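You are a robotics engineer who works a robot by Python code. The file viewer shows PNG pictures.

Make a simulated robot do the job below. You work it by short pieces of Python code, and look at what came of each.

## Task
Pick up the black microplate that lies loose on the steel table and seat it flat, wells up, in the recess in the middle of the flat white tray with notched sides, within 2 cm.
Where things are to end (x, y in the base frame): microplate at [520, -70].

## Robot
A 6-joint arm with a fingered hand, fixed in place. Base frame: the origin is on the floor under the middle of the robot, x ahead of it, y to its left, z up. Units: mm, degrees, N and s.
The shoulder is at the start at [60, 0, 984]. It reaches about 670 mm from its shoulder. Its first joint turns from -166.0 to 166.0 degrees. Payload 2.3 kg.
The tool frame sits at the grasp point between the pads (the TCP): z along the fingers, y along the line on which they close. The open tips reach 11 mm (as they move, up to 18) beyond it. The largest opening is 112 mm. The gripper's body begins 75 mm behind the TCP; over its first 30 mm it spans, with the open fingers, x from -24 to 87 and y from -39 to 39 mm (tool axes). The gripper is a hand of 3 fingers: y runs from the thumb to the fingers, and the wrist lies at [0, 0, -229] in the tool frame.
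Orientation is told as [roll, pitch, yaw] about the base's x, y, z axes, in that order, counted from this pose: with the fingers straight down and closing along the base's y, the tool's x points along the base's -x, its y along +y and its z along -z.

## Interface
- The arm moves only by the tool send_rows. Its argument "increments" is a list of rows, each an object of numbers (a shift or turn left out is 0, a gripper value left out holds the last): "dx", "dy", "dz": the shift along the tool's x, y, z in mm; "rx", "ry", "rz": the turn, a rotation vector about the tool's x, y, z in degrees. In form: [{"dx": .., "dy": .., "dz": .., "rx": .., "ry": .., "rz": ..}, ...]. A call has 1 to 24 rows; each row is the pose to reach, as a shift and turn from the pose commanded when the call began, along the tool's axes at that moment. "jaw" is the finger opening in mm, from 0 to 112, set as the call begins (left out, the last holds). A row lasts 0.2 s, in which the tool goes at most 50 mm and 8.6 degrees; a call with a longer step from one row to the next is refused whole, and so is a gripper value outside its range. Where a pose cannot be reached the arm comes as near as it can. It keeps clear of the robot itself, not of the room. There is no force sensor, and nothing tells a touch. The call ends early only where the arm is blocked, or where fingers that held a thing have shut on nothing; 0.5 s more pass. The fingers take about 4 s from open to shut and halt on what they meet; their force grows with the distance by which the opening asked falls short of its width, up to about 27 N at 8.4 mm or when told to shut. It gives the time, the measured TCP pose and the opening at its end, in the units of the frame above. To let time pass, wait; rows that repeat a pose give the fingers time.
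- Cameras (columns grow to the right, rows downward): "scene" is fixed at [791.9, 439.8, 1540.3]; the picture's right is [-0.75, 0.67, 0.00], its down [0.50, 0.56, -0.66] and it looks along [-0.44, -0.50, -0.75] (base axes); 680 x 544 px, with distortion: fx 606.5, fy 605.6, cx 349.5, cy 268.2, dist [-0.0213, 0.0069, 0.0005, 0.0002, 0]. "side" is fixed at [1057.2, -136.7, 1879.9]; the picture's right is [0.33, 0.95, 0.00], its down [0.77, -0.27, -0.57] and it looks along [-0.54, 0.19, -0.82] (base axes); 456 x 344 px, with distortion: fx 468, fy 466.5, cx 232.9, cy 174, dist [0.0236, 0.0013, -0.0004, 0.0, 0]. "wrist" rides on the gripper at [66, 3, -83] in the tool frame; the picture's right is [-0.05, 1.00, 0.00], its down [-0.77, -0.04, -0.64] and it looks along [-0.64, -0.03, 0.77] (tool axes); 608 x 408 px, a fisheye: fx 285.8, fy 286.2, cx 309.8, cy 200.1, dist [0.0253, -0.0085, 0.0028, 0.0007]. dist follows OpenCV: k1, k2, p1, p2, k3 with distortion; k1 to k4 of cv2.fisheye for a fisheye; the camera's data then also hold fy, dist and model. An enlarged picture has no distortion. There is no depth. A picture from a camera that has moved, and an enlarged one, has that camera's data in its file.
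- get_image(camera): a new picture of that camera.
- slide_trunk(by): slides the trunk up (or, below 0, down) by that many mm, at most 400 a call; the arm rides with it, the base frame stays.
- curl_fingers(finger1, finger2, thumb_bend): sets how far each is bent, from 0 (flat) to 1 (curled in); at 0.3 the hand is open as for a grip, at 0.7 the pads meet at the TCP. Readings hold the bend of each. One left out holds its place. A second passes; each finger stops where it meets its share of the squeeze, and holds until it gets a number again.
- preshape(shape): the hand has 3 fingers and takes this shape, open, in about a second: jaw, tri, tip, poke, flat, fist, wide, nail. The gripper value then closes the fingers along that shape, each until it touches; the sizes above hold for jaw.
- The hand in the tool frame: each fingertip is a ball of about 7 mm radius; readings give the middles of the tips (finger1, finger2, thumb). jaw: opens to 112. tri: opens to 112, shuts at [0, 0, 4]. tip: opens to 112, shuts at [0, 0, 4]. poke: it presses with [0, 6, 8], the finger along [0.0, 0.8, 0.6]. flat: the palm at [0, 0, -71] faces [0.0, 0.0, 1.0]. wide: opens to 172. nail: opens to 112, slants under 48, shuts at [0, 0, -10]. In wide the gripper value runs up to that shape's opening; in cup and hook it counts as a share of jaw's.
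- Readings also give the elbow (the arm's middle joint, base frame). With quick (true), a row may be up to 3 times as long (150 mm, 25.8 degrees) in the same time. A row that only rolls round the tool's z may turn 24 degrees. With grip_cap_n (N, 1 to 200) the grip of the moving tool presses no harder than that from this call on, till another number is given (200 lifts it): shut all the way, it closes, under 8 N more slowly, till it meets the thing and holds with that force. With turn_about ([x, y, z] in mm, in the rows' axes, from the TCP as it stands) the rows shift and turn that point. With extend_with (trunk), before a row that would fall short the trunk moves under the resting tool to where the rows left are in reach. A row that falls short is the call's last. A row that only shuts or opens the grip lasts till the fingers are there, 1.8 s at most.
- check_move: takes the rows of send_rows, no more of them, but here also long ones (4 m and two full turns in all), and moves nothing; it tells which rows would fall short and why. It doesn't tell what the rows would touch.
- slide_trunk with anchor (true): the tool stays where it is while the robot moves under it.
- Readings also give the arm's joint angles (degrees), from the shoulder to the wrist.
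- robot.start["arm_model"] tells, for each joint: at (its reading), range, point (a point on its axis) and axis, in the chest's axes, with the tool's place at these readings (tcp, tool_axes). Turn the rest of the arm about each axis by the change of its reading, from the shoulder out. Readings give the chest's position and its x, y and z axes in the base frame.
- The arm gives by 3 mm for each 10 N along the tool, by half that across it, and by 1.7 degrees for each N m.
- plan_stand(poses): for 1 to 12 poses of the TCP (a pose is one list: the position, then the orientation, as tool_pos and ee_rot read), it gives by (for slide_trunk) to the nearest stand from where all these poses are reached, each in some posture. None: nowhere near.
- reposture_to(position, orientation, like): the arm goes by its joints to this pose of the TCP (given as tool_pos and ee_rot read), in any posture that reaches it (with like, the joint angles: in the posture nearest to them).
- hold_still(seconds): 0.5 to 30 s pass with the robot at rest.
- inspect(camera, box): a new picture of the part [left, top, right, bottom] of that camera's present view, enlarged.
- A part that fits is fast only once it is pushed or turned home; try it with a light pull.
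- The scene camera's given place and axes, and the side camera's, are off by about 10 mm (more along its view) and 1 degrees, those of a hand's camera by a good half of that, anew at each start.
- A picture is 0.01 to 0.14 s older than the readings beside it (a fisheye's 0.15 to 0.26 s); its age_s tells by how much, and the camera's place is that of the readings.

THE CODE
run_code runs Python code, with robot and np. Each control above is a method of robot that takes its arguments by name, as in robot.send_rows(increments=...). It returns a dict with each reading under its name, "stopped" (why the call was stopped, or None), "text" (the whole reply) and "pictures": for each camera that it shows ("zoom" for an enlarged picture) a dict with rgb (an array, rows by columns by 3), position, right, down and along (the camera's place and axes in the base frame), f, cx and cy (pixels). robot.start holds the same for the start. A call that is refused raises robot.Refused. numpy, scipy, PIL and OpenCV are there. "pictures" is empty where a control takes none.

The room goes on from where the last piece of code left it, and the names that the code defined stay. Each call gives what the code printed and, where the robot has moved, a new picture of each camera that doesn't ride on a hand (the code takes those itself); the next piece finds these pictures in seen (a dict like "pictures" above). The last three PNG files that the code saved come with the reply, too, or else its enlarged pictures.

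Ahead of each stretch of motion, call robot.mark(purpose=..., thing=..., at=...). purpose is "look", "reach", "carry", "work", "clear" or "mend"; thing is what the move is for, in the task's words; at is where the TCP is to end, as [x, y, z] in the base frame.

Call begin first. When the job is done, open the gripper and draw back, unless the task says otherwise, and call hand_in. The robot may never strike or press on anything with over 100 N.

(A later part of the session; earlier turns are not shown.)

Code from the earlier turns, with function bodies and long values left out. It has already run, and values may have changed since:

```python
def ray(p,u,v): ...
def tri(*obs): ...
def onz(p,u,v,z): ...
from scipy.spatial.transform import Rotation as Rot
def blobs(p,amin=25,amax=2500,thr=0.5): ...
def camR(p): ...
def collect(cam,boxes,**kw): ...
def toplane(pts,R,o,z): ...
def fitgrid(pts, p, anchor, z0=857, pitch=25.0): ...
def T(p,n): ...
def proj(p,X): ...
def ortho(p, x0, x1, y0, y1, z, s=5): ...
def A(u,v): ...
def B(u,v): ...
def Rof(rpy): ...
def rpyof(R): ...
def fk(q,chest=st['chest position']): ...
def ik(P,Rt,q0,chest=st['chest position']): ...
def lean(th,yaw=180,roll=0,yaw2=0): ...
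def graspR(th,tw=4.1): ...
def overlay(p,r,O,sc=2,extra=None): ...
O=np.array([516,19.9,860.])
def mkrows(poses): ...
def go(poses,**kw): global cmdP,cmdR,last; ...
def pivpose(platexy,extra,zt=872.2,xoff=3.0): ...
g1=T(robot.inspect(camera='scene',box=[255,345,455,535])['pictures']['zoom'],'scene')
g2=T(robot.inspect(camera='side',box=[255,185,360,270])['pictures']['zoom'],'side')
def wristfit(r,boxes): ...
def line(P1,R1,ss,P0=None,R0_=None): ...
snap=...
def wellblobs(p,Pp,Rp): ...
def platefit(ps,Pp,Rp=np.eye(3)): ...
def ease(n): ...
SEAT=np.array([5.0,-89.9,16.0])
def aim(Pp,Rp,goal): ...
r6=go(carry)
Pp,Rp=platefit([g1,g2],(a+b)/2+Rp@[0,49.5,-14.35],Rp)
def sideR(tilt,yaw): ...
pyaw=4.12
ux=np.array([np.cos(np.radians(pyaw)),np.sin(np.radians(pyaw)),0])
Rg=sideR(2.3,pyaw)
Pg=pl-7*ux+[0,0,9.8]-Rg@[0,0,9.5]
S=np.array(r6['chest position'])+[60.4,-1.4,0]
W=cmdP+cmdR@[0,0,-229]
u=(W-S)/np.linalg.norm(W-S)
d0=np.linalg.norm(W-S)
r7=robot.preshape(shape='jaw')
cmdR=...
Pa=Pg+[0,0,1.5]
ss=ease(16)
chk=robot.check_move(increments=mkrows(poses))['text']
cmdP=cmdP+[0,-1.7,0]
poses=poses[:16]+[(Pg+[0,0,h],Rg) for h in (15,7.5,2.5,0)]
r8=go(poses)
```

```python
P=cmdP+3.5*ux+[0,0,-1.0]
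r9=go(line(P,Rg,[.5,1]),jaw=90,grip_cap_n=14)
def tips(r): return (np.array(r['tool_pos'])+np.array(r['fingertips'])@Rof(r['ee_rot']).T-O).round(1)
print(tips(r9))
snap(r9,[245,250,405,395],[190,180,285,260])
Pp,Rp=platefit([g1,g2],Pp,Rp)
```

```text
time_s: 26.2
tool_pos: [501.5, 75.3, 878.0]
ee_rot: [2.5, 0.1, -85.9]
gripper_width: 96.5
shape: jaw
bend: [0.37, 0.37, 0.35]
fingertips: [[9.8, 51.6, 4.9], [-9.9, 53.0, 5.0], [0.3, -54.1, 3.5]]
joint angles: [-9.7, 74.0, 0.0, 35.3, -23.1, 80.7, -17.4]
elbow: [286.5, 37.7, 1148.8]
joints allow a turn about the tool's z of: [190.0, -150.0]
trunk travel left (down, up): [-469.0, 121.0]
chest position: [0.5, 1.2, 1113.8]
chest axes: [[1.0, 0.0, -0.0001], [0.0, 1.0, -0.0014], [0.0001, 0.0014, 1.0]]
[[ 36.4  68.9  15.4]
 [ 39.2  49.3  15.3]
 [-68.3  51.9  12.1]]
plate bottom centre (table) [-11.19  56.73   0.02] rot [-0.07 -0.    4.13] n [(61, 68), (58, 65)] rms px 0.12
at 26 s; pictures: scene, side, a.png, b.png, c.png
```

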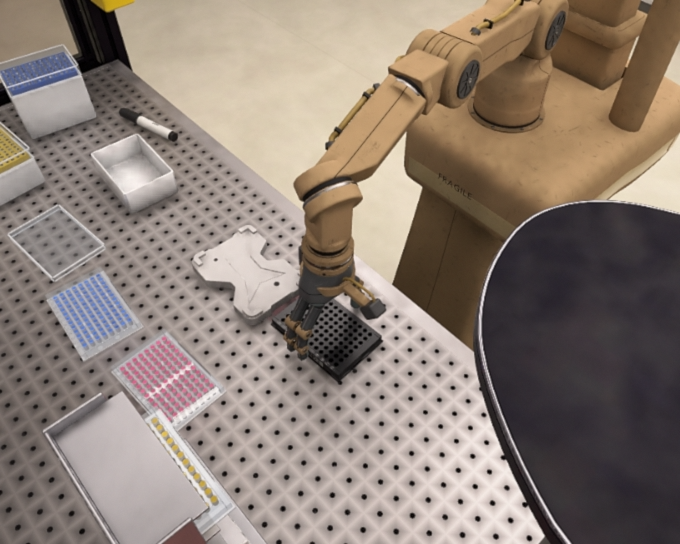

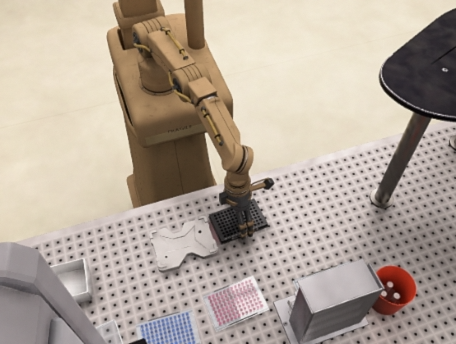

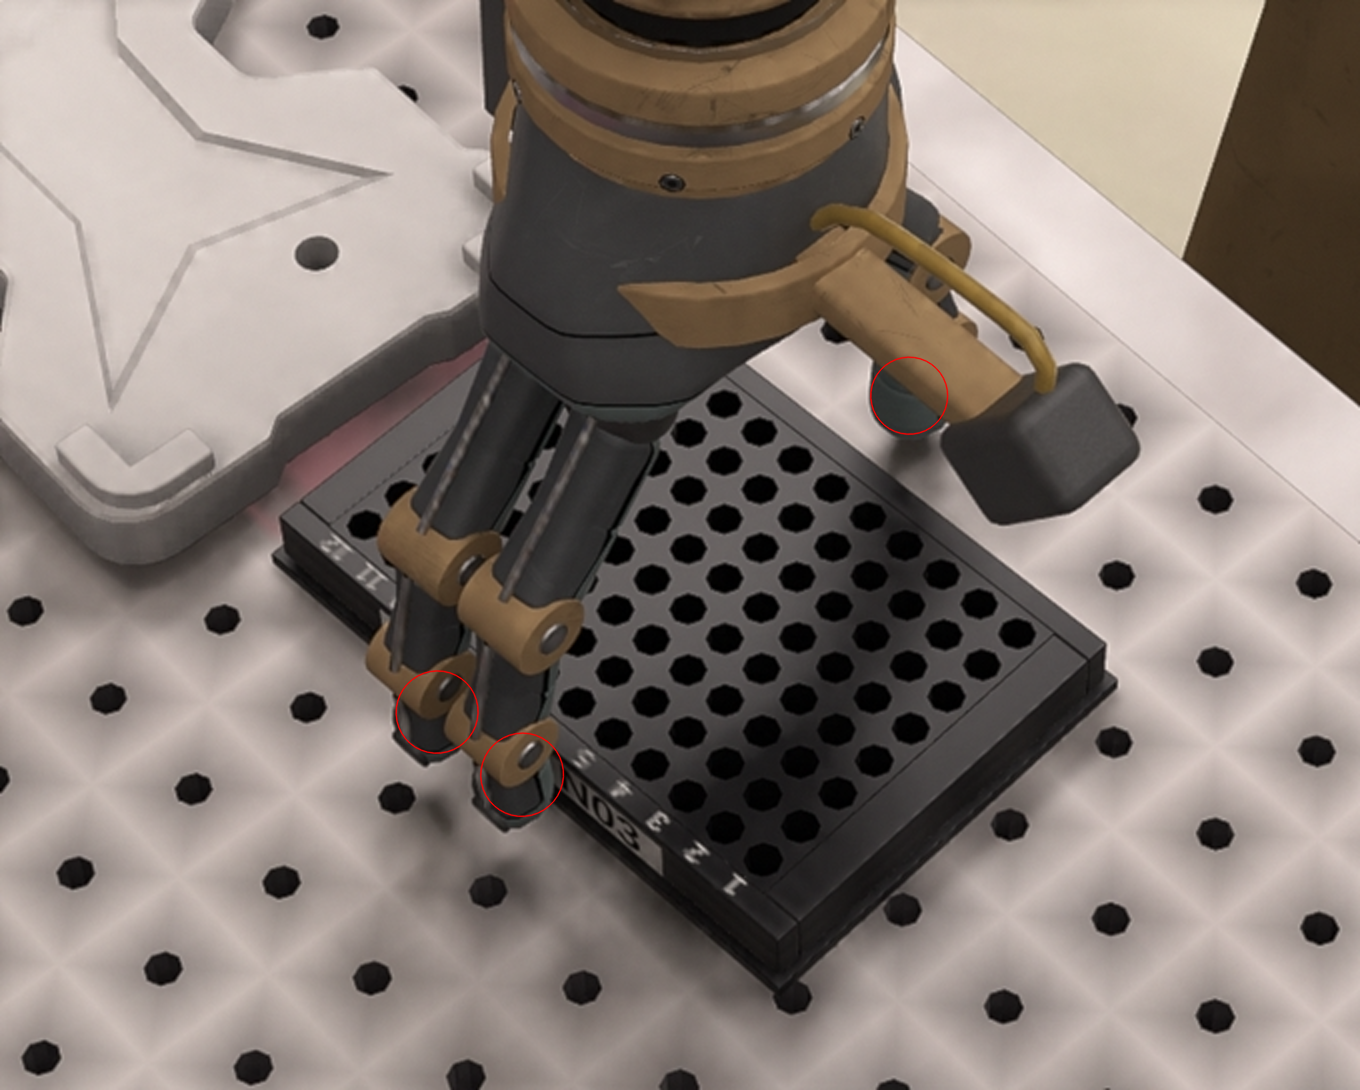

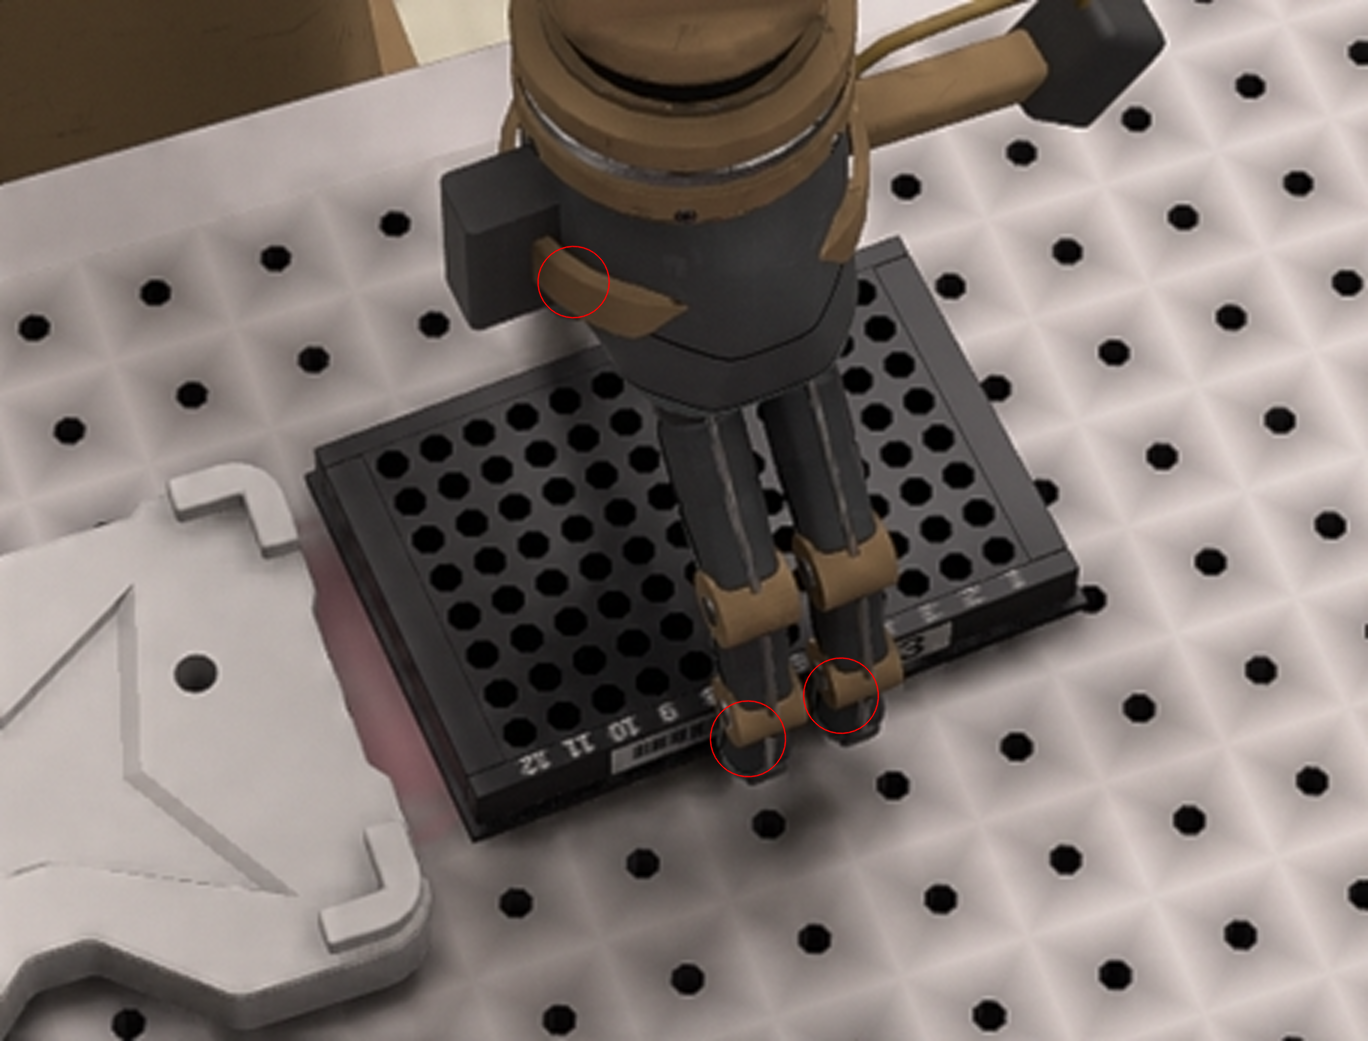

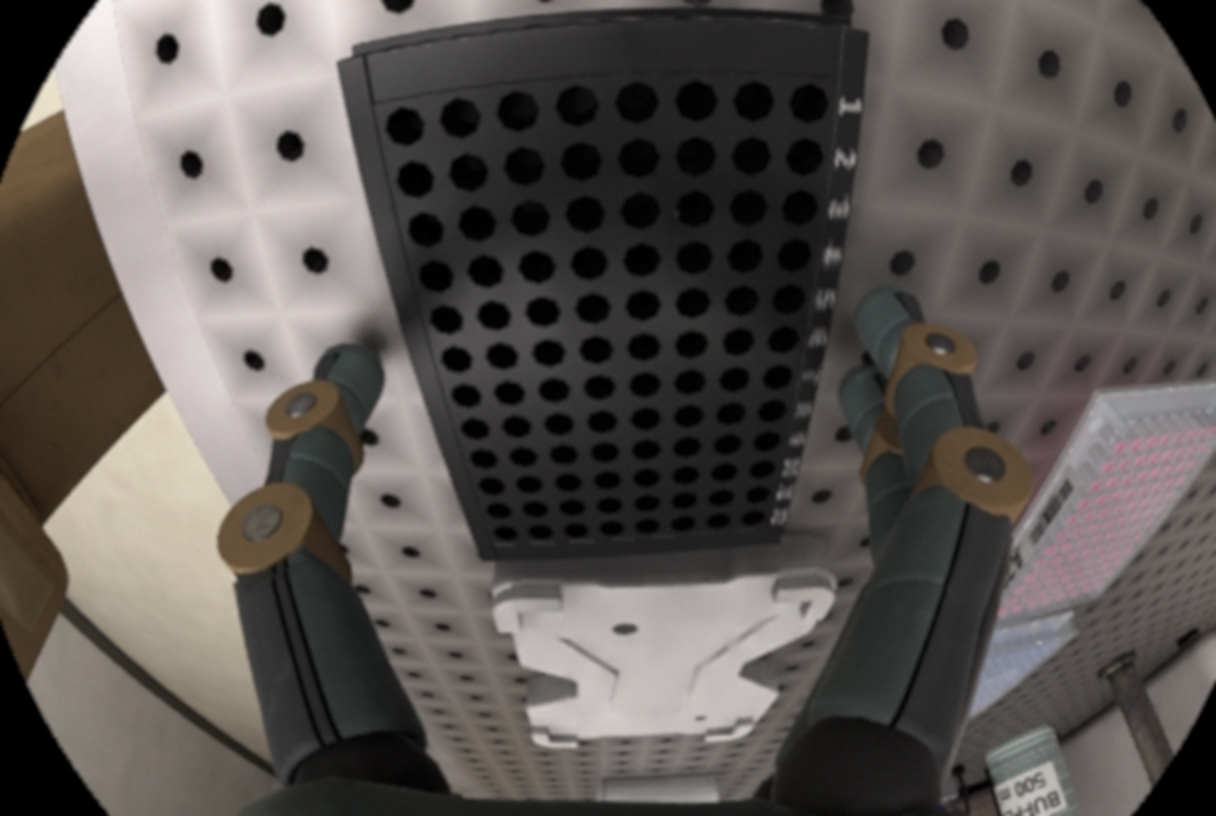

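```python
Rg=sideR(2.8,pyaw)
P=cmdP+0.8*ux+[0,0.5,-3.9]
r10=go(line(P,Rg,[.6,1]));print(tips(r10))
r11=go([(cmdP,cmdR)],jaw=70,grip_cap_n=15);print(tips(r11))
snap(r11,[245,250,405,395],[190,180,285,260])
Pp,Rp=platefit([g1,g2],Pp-1.5*ux,Rp)
if 77<r11['gripper_width']<87 and np.abs(Rot.from_matrix(Rp).as_rotvec(degrees=True)[:2]).max()<2:
    r12=go([(cmdP+[0,0,h],cmdR) for h in (2,6,12)]);print(tips(r12))
```

```text
time_s: 27.3
tool_pos: [503.5, 75.7, 874.3]
ee_rot: [2.8, 0.1, -85.8]
gripper_width: 88.7
shape: jaw
bend: [0.38, 0.38, 0.39]
fingertips: [[9.6, 52.5, 4.2], [-10.0, 51.9, 4.2], [-0.1, -51.2, 3.3]]
joint angles: [-9.7, 74.3, 0.0, 35.6, -22.8, 79.5, -16.9]
elbow: [283.9, 39.1, 1147.6]
joints allow a turn about the tool's z of: [190.0, -150.0]
trunk travel left (down, up): [-469.0, 121.0]
chest position: [0.4, 1.2, 1113.8]
chest axes: [[1.0, 0.0, 0.0], [0.0, 1.0, -0.0014], [0.0, 0.0014, 1.0]]
[[ 39.3  69.2  12.7]
 [ 40.1  49.6  12.6]
 [-63.3  52.    8.5]]
time_s: 28.6
tool_pos: [503.1, 75.5, 874.4]
ee_rot: [2.7, 0.1, -85.8]
gripper_width: 75.8
shape: jaw
bend: [0.43, 0.43, 0.43]
fingertips: [[9.6, 43.5, 3.6], [-9.8, 43.8, 3.9], [-0.3, -47.0, 3.5]]
joint angles: [-9.7, 74.3, 0.0, 35.5, -22.9, 79.7, -17.0]
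elbow: [282.3, 39.5, 1150.7]
joints allow a turn about the tool's z of: [190.0, -150.0]
trunk travel left (down, up): [-469.0, 121.0]
chest position: [0.4, 1.2, 1113.8]
chest axes: [[1.0, 0.0, 0.0], [0.0, 1.0, -0.0014], [0.0, 0.0014, 1.0]]
[[ 29.9  68.4  12.9]
 [ 31.6  49.   12.6]
 [-59.5  51.9   8.7]]
plate bottom centre (table) [-14.13  56.44   0.11] rot [-0.05 -0.12  4.2 ] n [(64, 68), (58, 64)] rms px 0.23
at 29 s; pictures: scene, side, a.png, b.png, c.png
```

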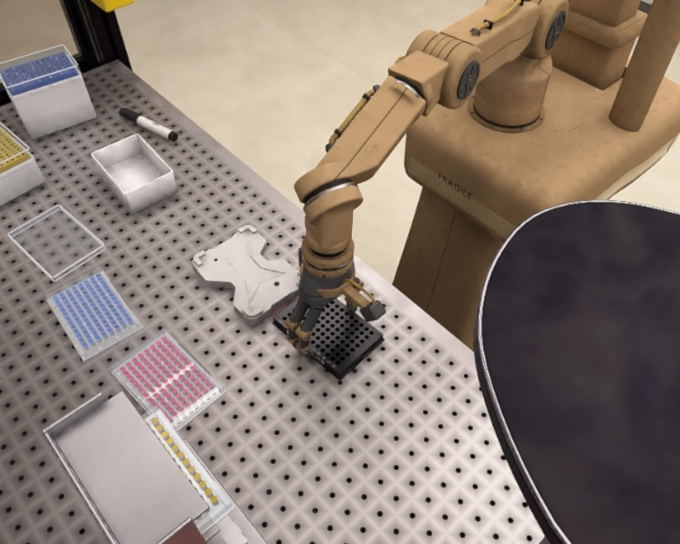

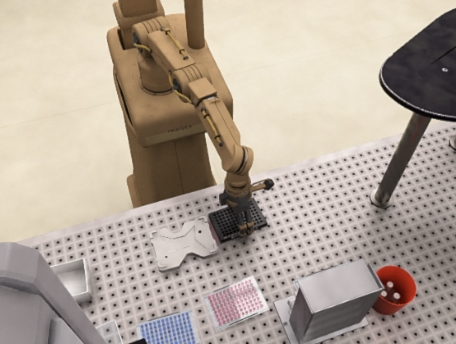

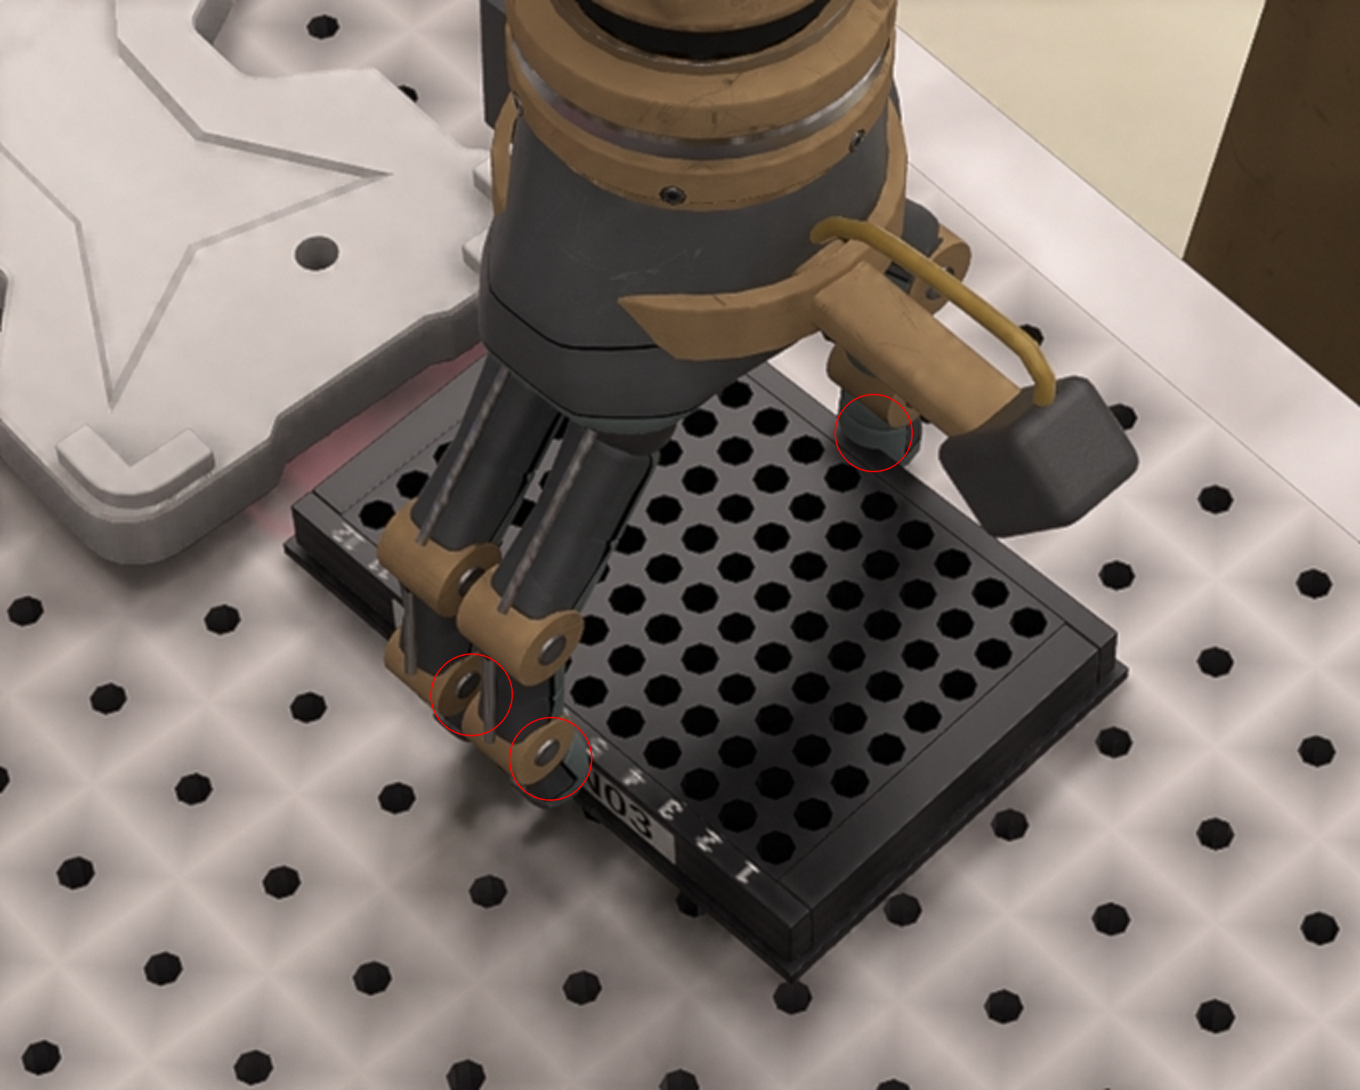

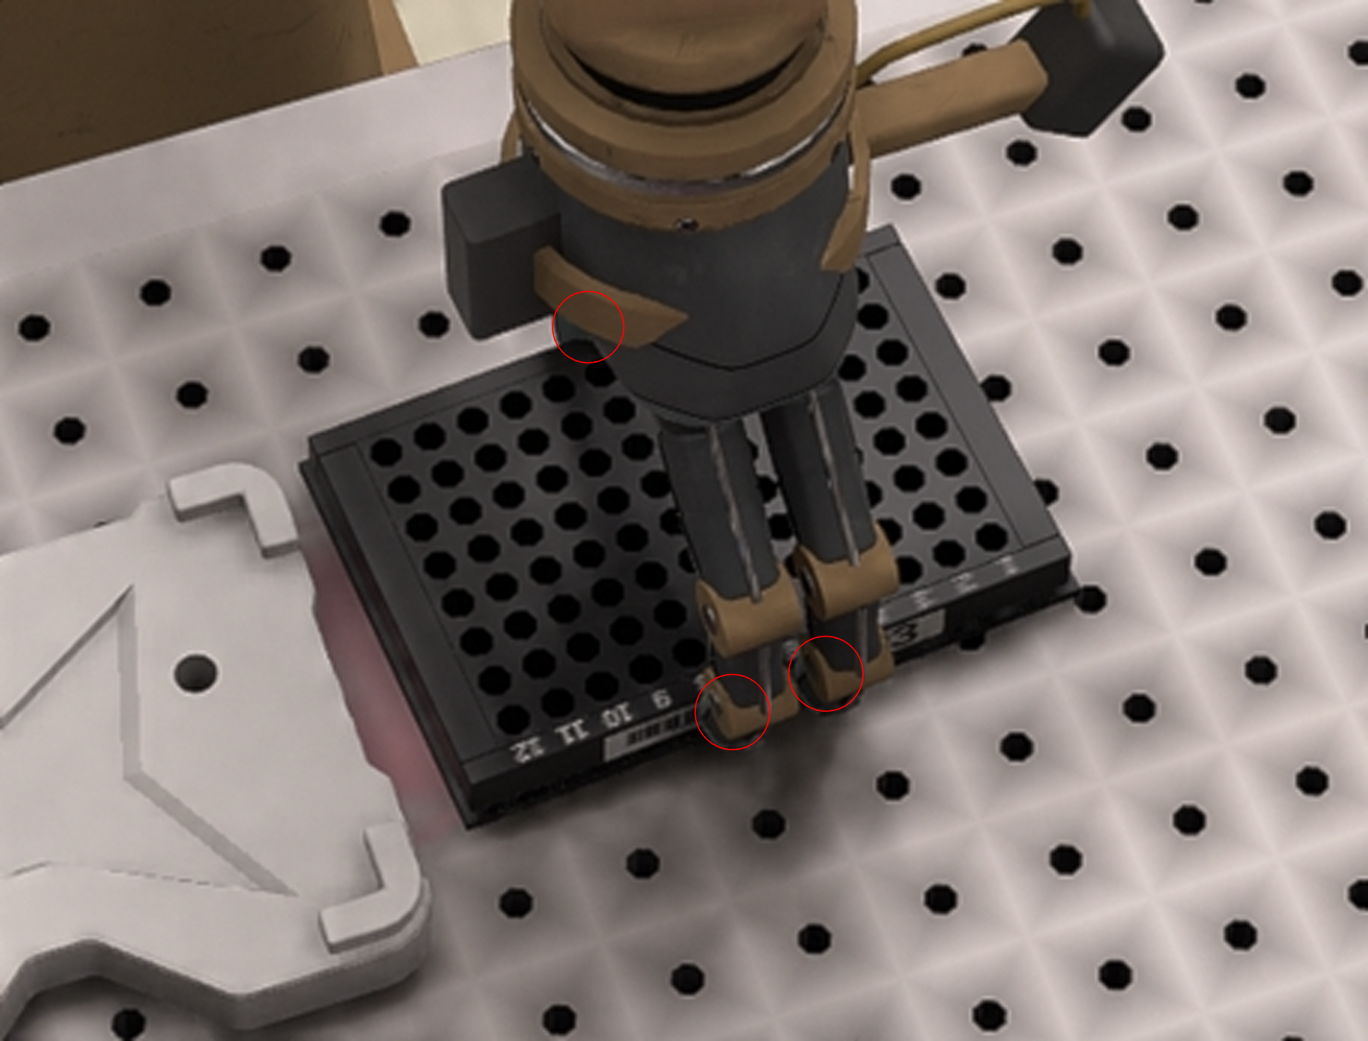

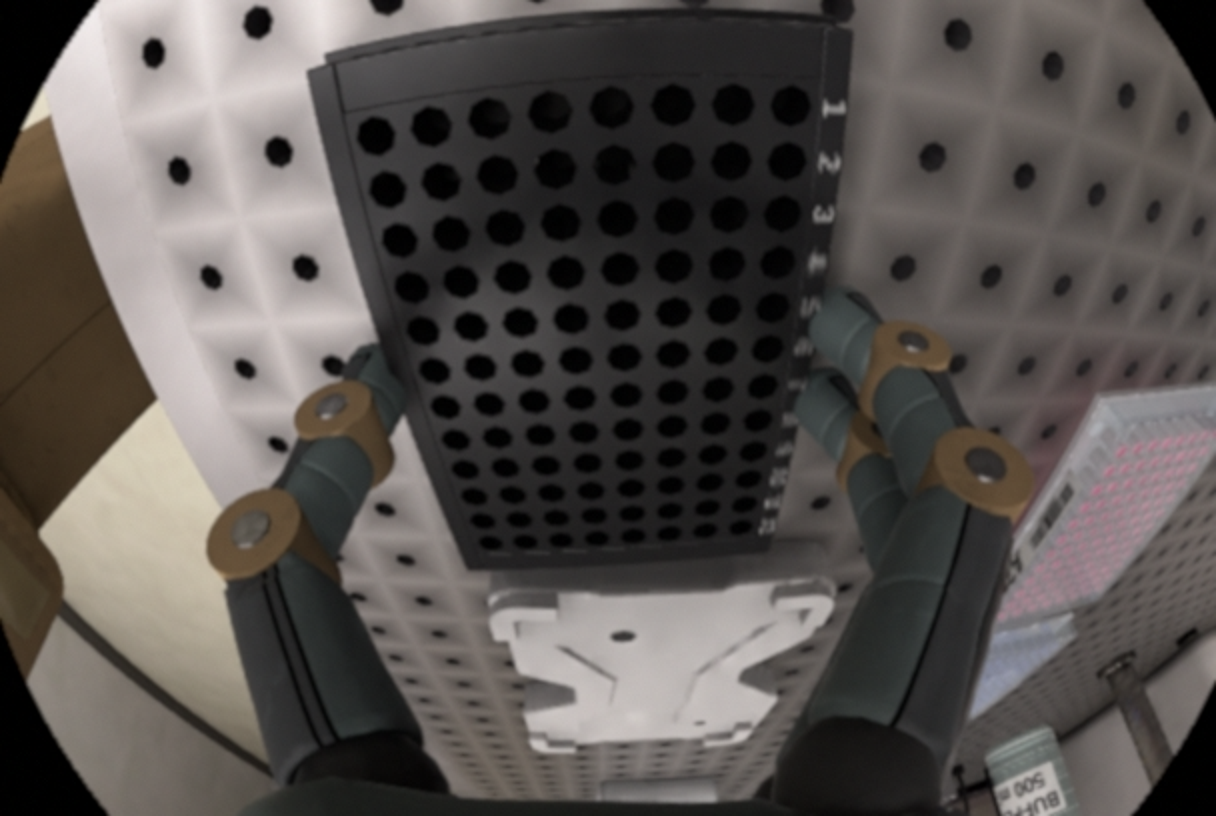

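```python
snap(last,[245,250,405,395],[190,180,285,260])
Pp1,Rp1=platefit([g1,g2],Pp+np.array(last['tool_pos'])-r11['tool_pos'],Rp)
```

```text
plate bottom centre (table) [-14.13  56.43   0.1 ] rot [-0.05 -0.13  4.2 ] n [(64, 69), (59, 65)] rms px 0.23
at 29 s; pictures: a.png, b.png, c.png
```

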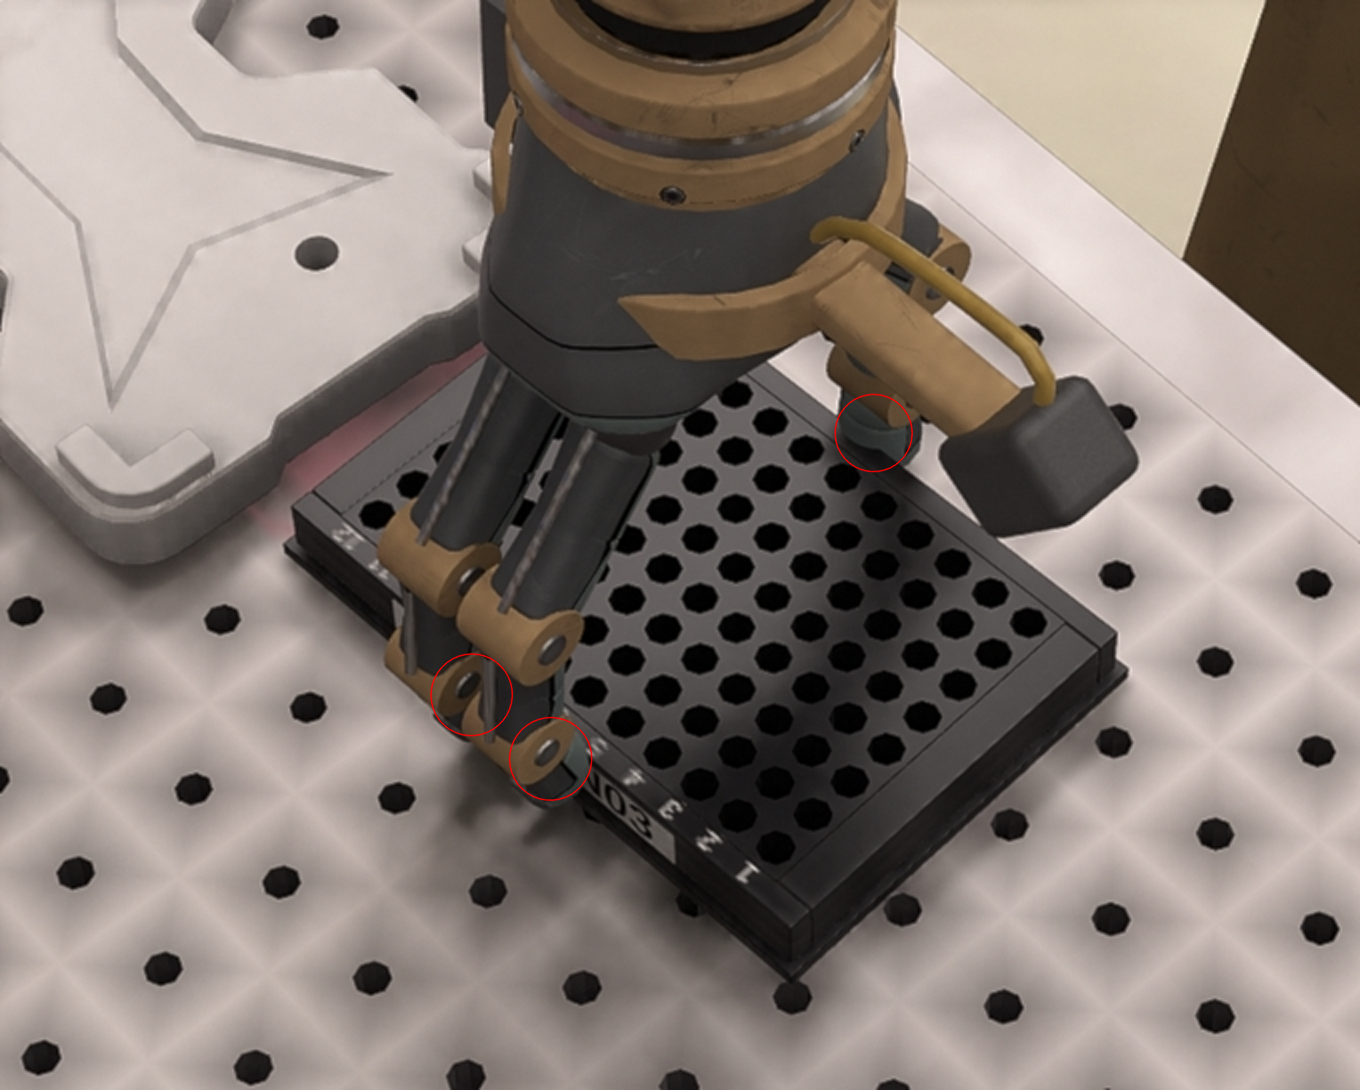

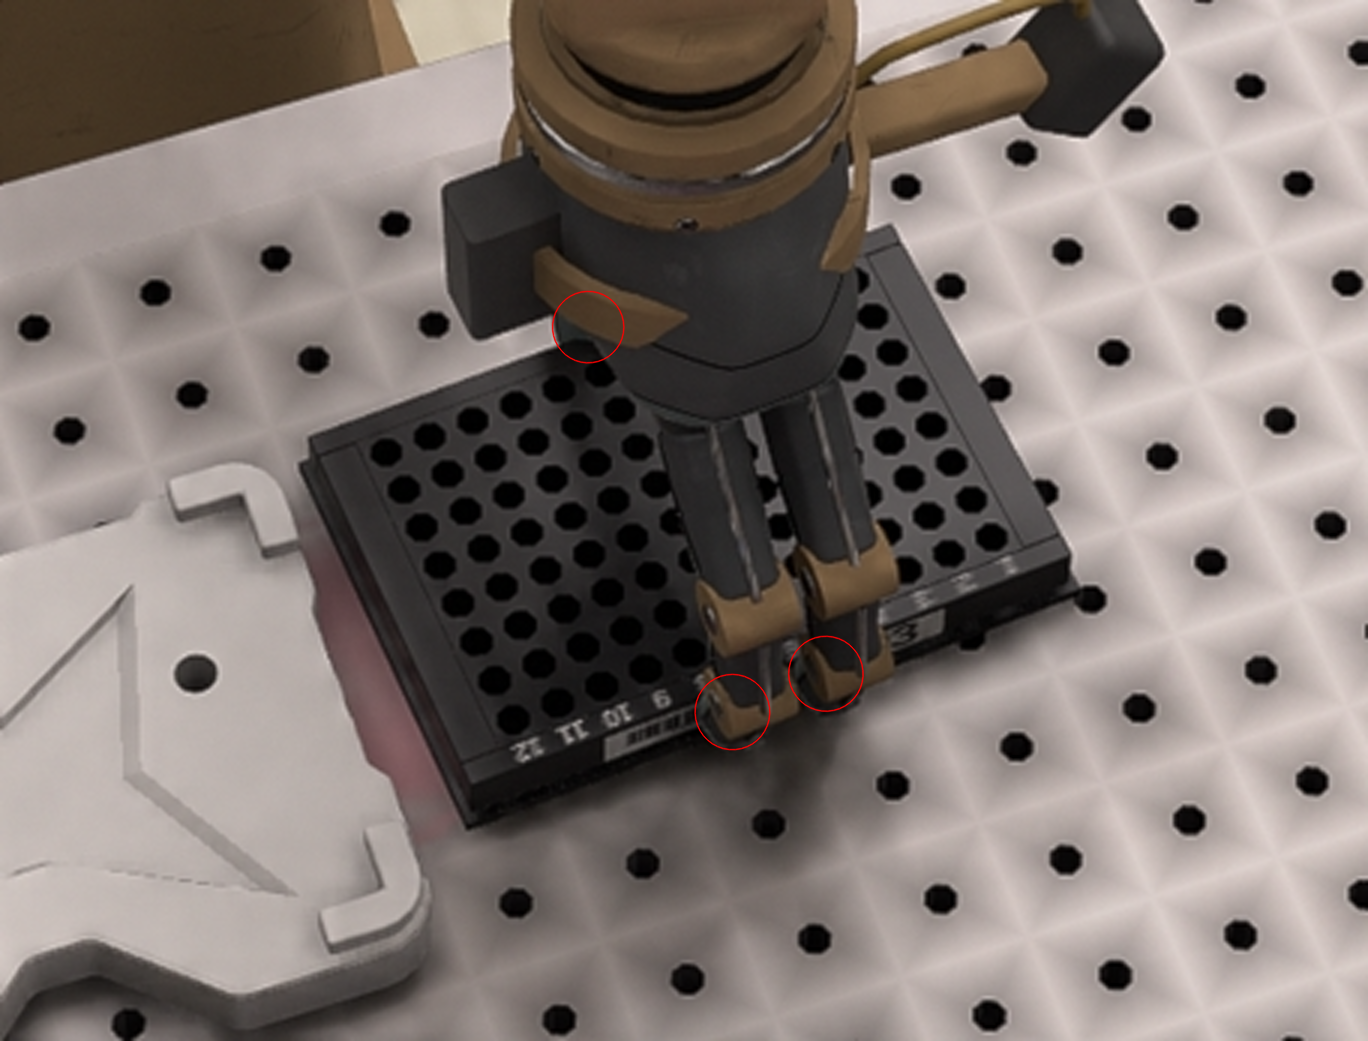

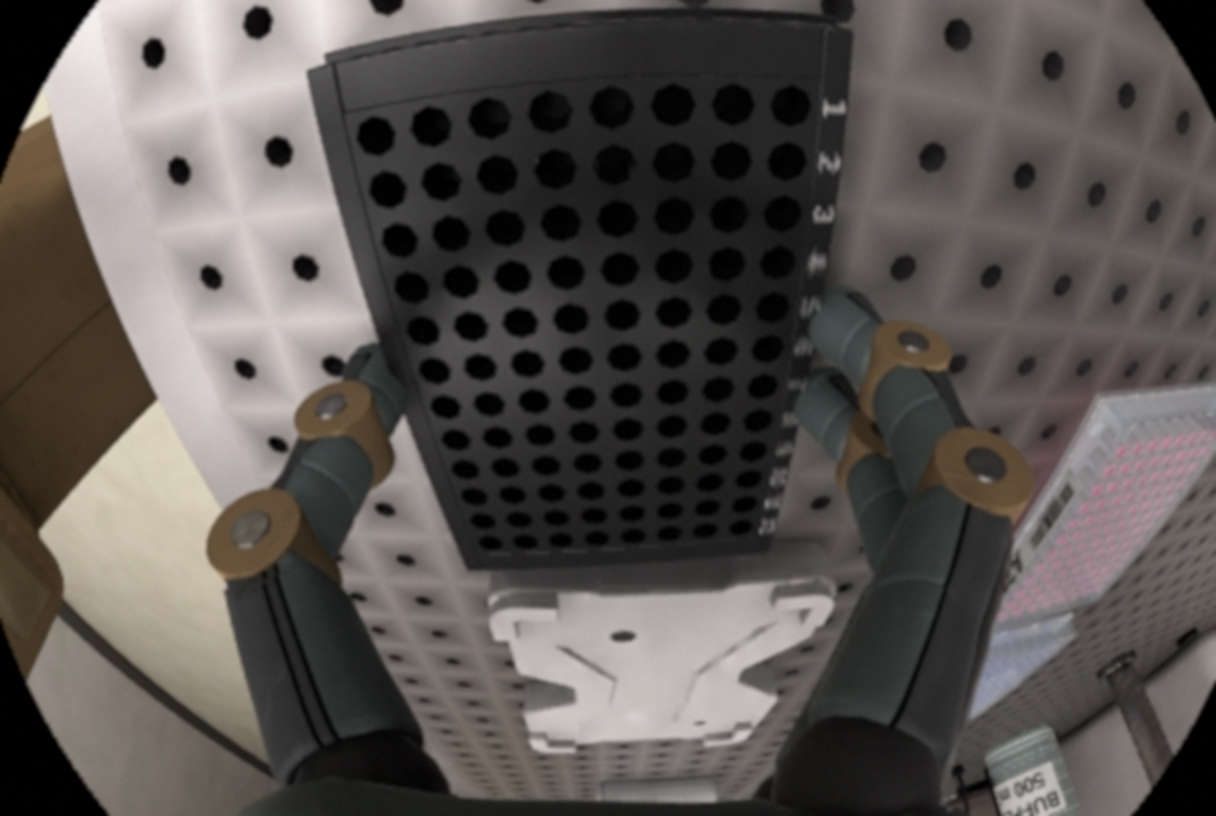

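```python
robot.mark(purpose='carry',thing='black microplate',at=[522,-70,893])
Pp0,Rp0=Pp1,Rp1
r12=go([(cmdP+[0,0,h],cmdR) for h in (3,10,19,27,32)]);print(tips(r12))
snap(last,[245,235,405,380],[190,172,285,252])
Pp1,Rp1=platefit([g1,g2],Pp0+np.array(last['tool_pos'])-r11['tool_pos'],Rp0)
def inhand(r,Pp,Rp):
    R=Rof(r['ee_rot']);return (R.T@(Pp+O-r['tool_pos'])).round(2),np.degrees(R.T@Rp[:,2])[:2].round(2)
print(inhand(r11,Pp0,Rp0),inhand(r12,Pp1,Rp1))
```

```text
time_s: 29.9
tool_pos: [501.6, 75.8, 907.1]
ee_rot: [2.8, 0.1, -85.8]
gripper_width: 74.7
shape: jaw
bend: [0.43, 0.43, 0.43]
fingertips: [[9.9, 44.2, 5.5], [-9.8, 43.8, 3.9], [-0.3, -47.0, 3.5]]
joint angles: [-9.7, 70.2, 0.0, 35.5, -24.8, 84.9, -18.9]
elbow: [281.3, 37.0, 1162.6]
joints allow a turn about the tool's z of: [190.0, -150.0]
trunk travel left (down, up): [-469.0, 121.0]
chest position: [0.5, 1.2, 1113.8]
chest axes: [[1.0, 0.0, -0.0001], [0.0, 1.0, -0.0014], [0.0001, 0.0014, 1.0]]
[[ 29.2  69.   43.8]
 [ 30.1  49.3  45.3]
 [-61.   52.2  41.3]]
plate bottom centre (table) [-14.11  56.25  31.81] rot [-0.69 -0.32  4.14] n [(64, 72), (59, 67)] rms px 0.22
(array([ 0.89, -1.84, 14.23]), array([0.15, 2.58])) (array([ 0.3 , -0.43, 15.29]), array([0.8 , 2.51]))
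at 30 s; pictures: scene, side, a.png, b.png, c.png
```

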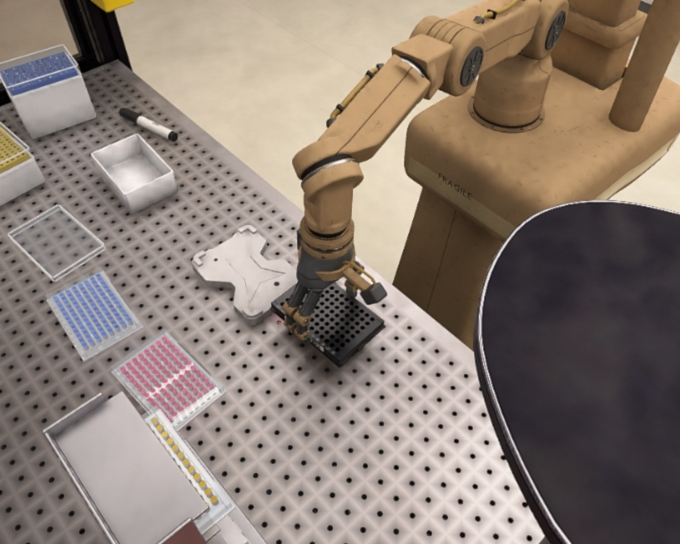

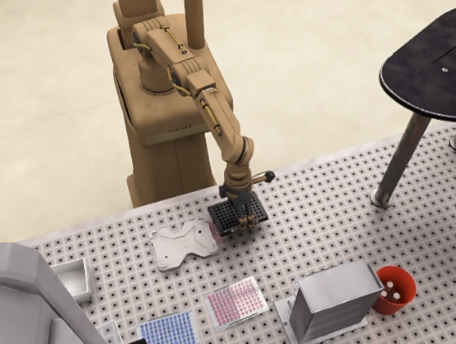

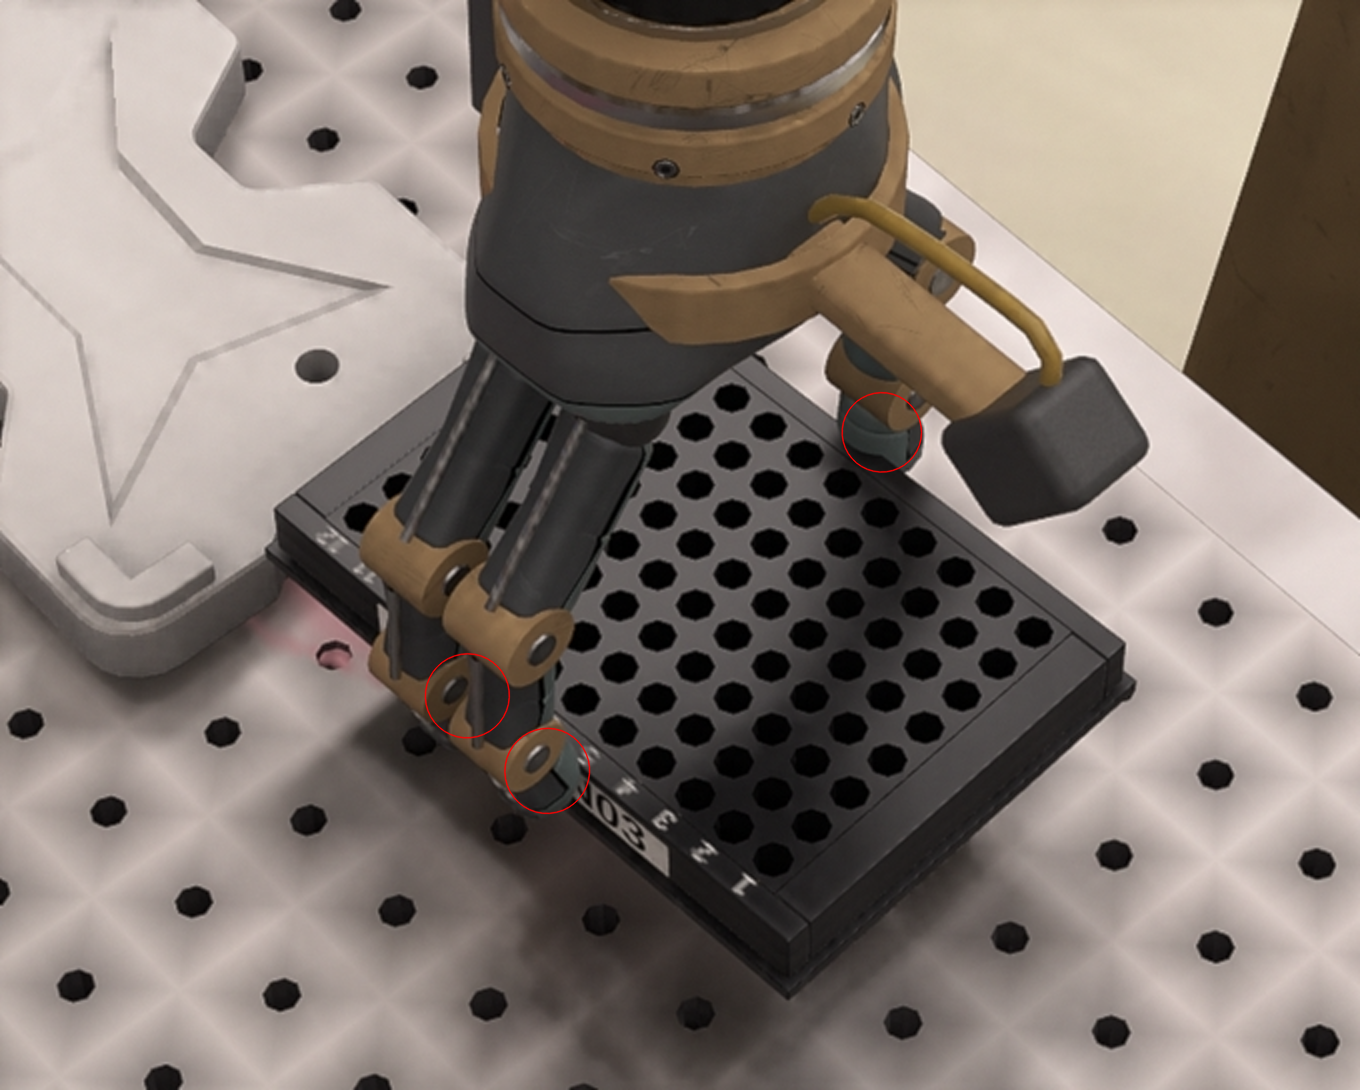

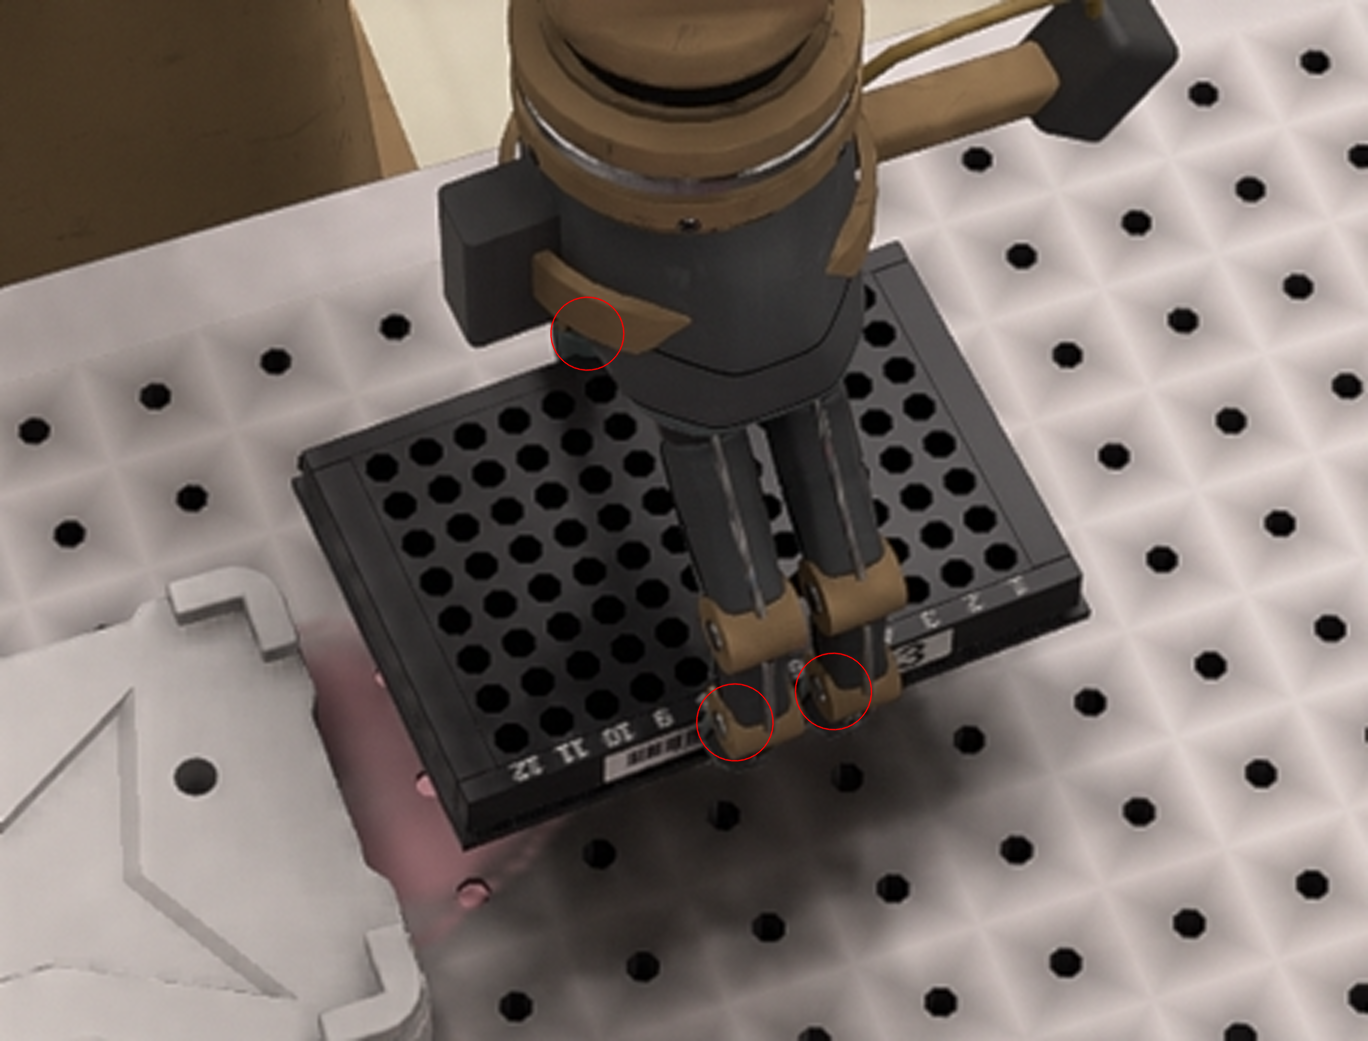

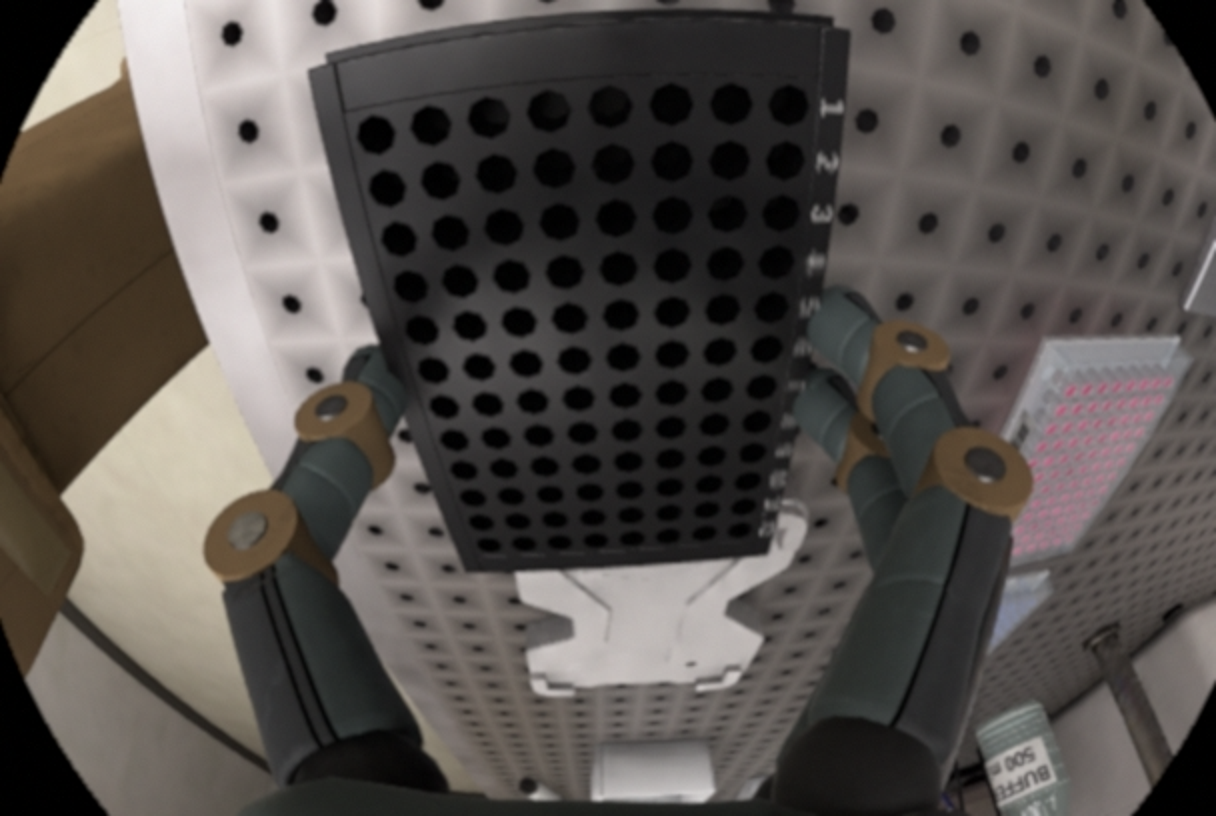

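```python
def aim2(Pp,Rp,t,h,dx=0):
    Rt=Rot.from_euler('y',-t,degrees=True).as_matrix();goal=SEAT+[dx,0,h+42.7*np.sin(np.radians(t))]
    dR=Rt@Rp.T
    return goal+O+dR@(cmdP-(Pp+O)),dR@cmdR
S=np.array(r12['chest position'])+[60.4,-1.4,0]
print('now',np.linalg.norm(cmdP+cmdR@[0,0,-229]-S))
for t in (3,3.3,3.6,4):
    P,R=aim2(Pp1,Rp1,t,8);print(t,P.round(1),rpyof(R).round(2),np.linalg.norm(P+R@[0,0,-229]-S).round(1))
TT=3.6
Ph,Rh=aim2(Pp1,Rp1,TT,8)
ss=ease(9);poses=line(Ph,Rh,ss)
for (P,R),s in zip(poses,ss): P[2]+=4*np.sin(np.pi*s)
chk=robot.check_move(increments=mkrows(poses))['text'];print(chk)
if 'every row' in chk and np.linalg.norm(Ph+Rh@[0,0,-229]-S)<442:
    r13=go(poses)
```

```text
now 436.9341458513997
3 [520.2 -69.3 900.8] [  5.51   0.7  -89.99] 443.5
3.3 [520.1 -69.3 901. ] [  5.81   0.7  -89.98] 442.2
3.6 [520.1 -69.3 901.3] [  6.11   0.7  -89.98] 441.0
4 [520.  -69.3 901.5] [  6.51   0.7  -89.97] 439.3
every row is in reach
fingertips at the last pose, as now bent (base frame): [[565.0, -59.0, 901.0], [565.0, -79.0, 902.0], [474.0, -69.0, 892.0]]
time_s: 32.2
tool_pos: [520.1, -70.2, 900.2]
ee_rot: [6.1, 0.6, -90.1]
gripper_width: 74.9
shape: jaw
bend: [0.43, 0.43, 0.43]
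fingertips: [[9.9, 44.2, 5.5], [-9.8, 43.8, 3.9], [-0.3, -47.0, 3.5]]
joint angles: [9.6, 75.2, 0.0, 27.0, -23.0, 85.3, -34.6]
elbow: [286.0, -40.4, 1146.0]
joints allow a turn about the tool's z of: [210.0, -130.0]
trunk travel left (down, up): [-469.0, 121.0]
chest position: [-0.1, 1.2, 1113.9]
chest axes: [[1.0, 0.0, -0.0001], [0.0, 1.0, -0.0009], [0.0001, 0.0009, 1.0]]
at 32 s; pictures: scene, side
```

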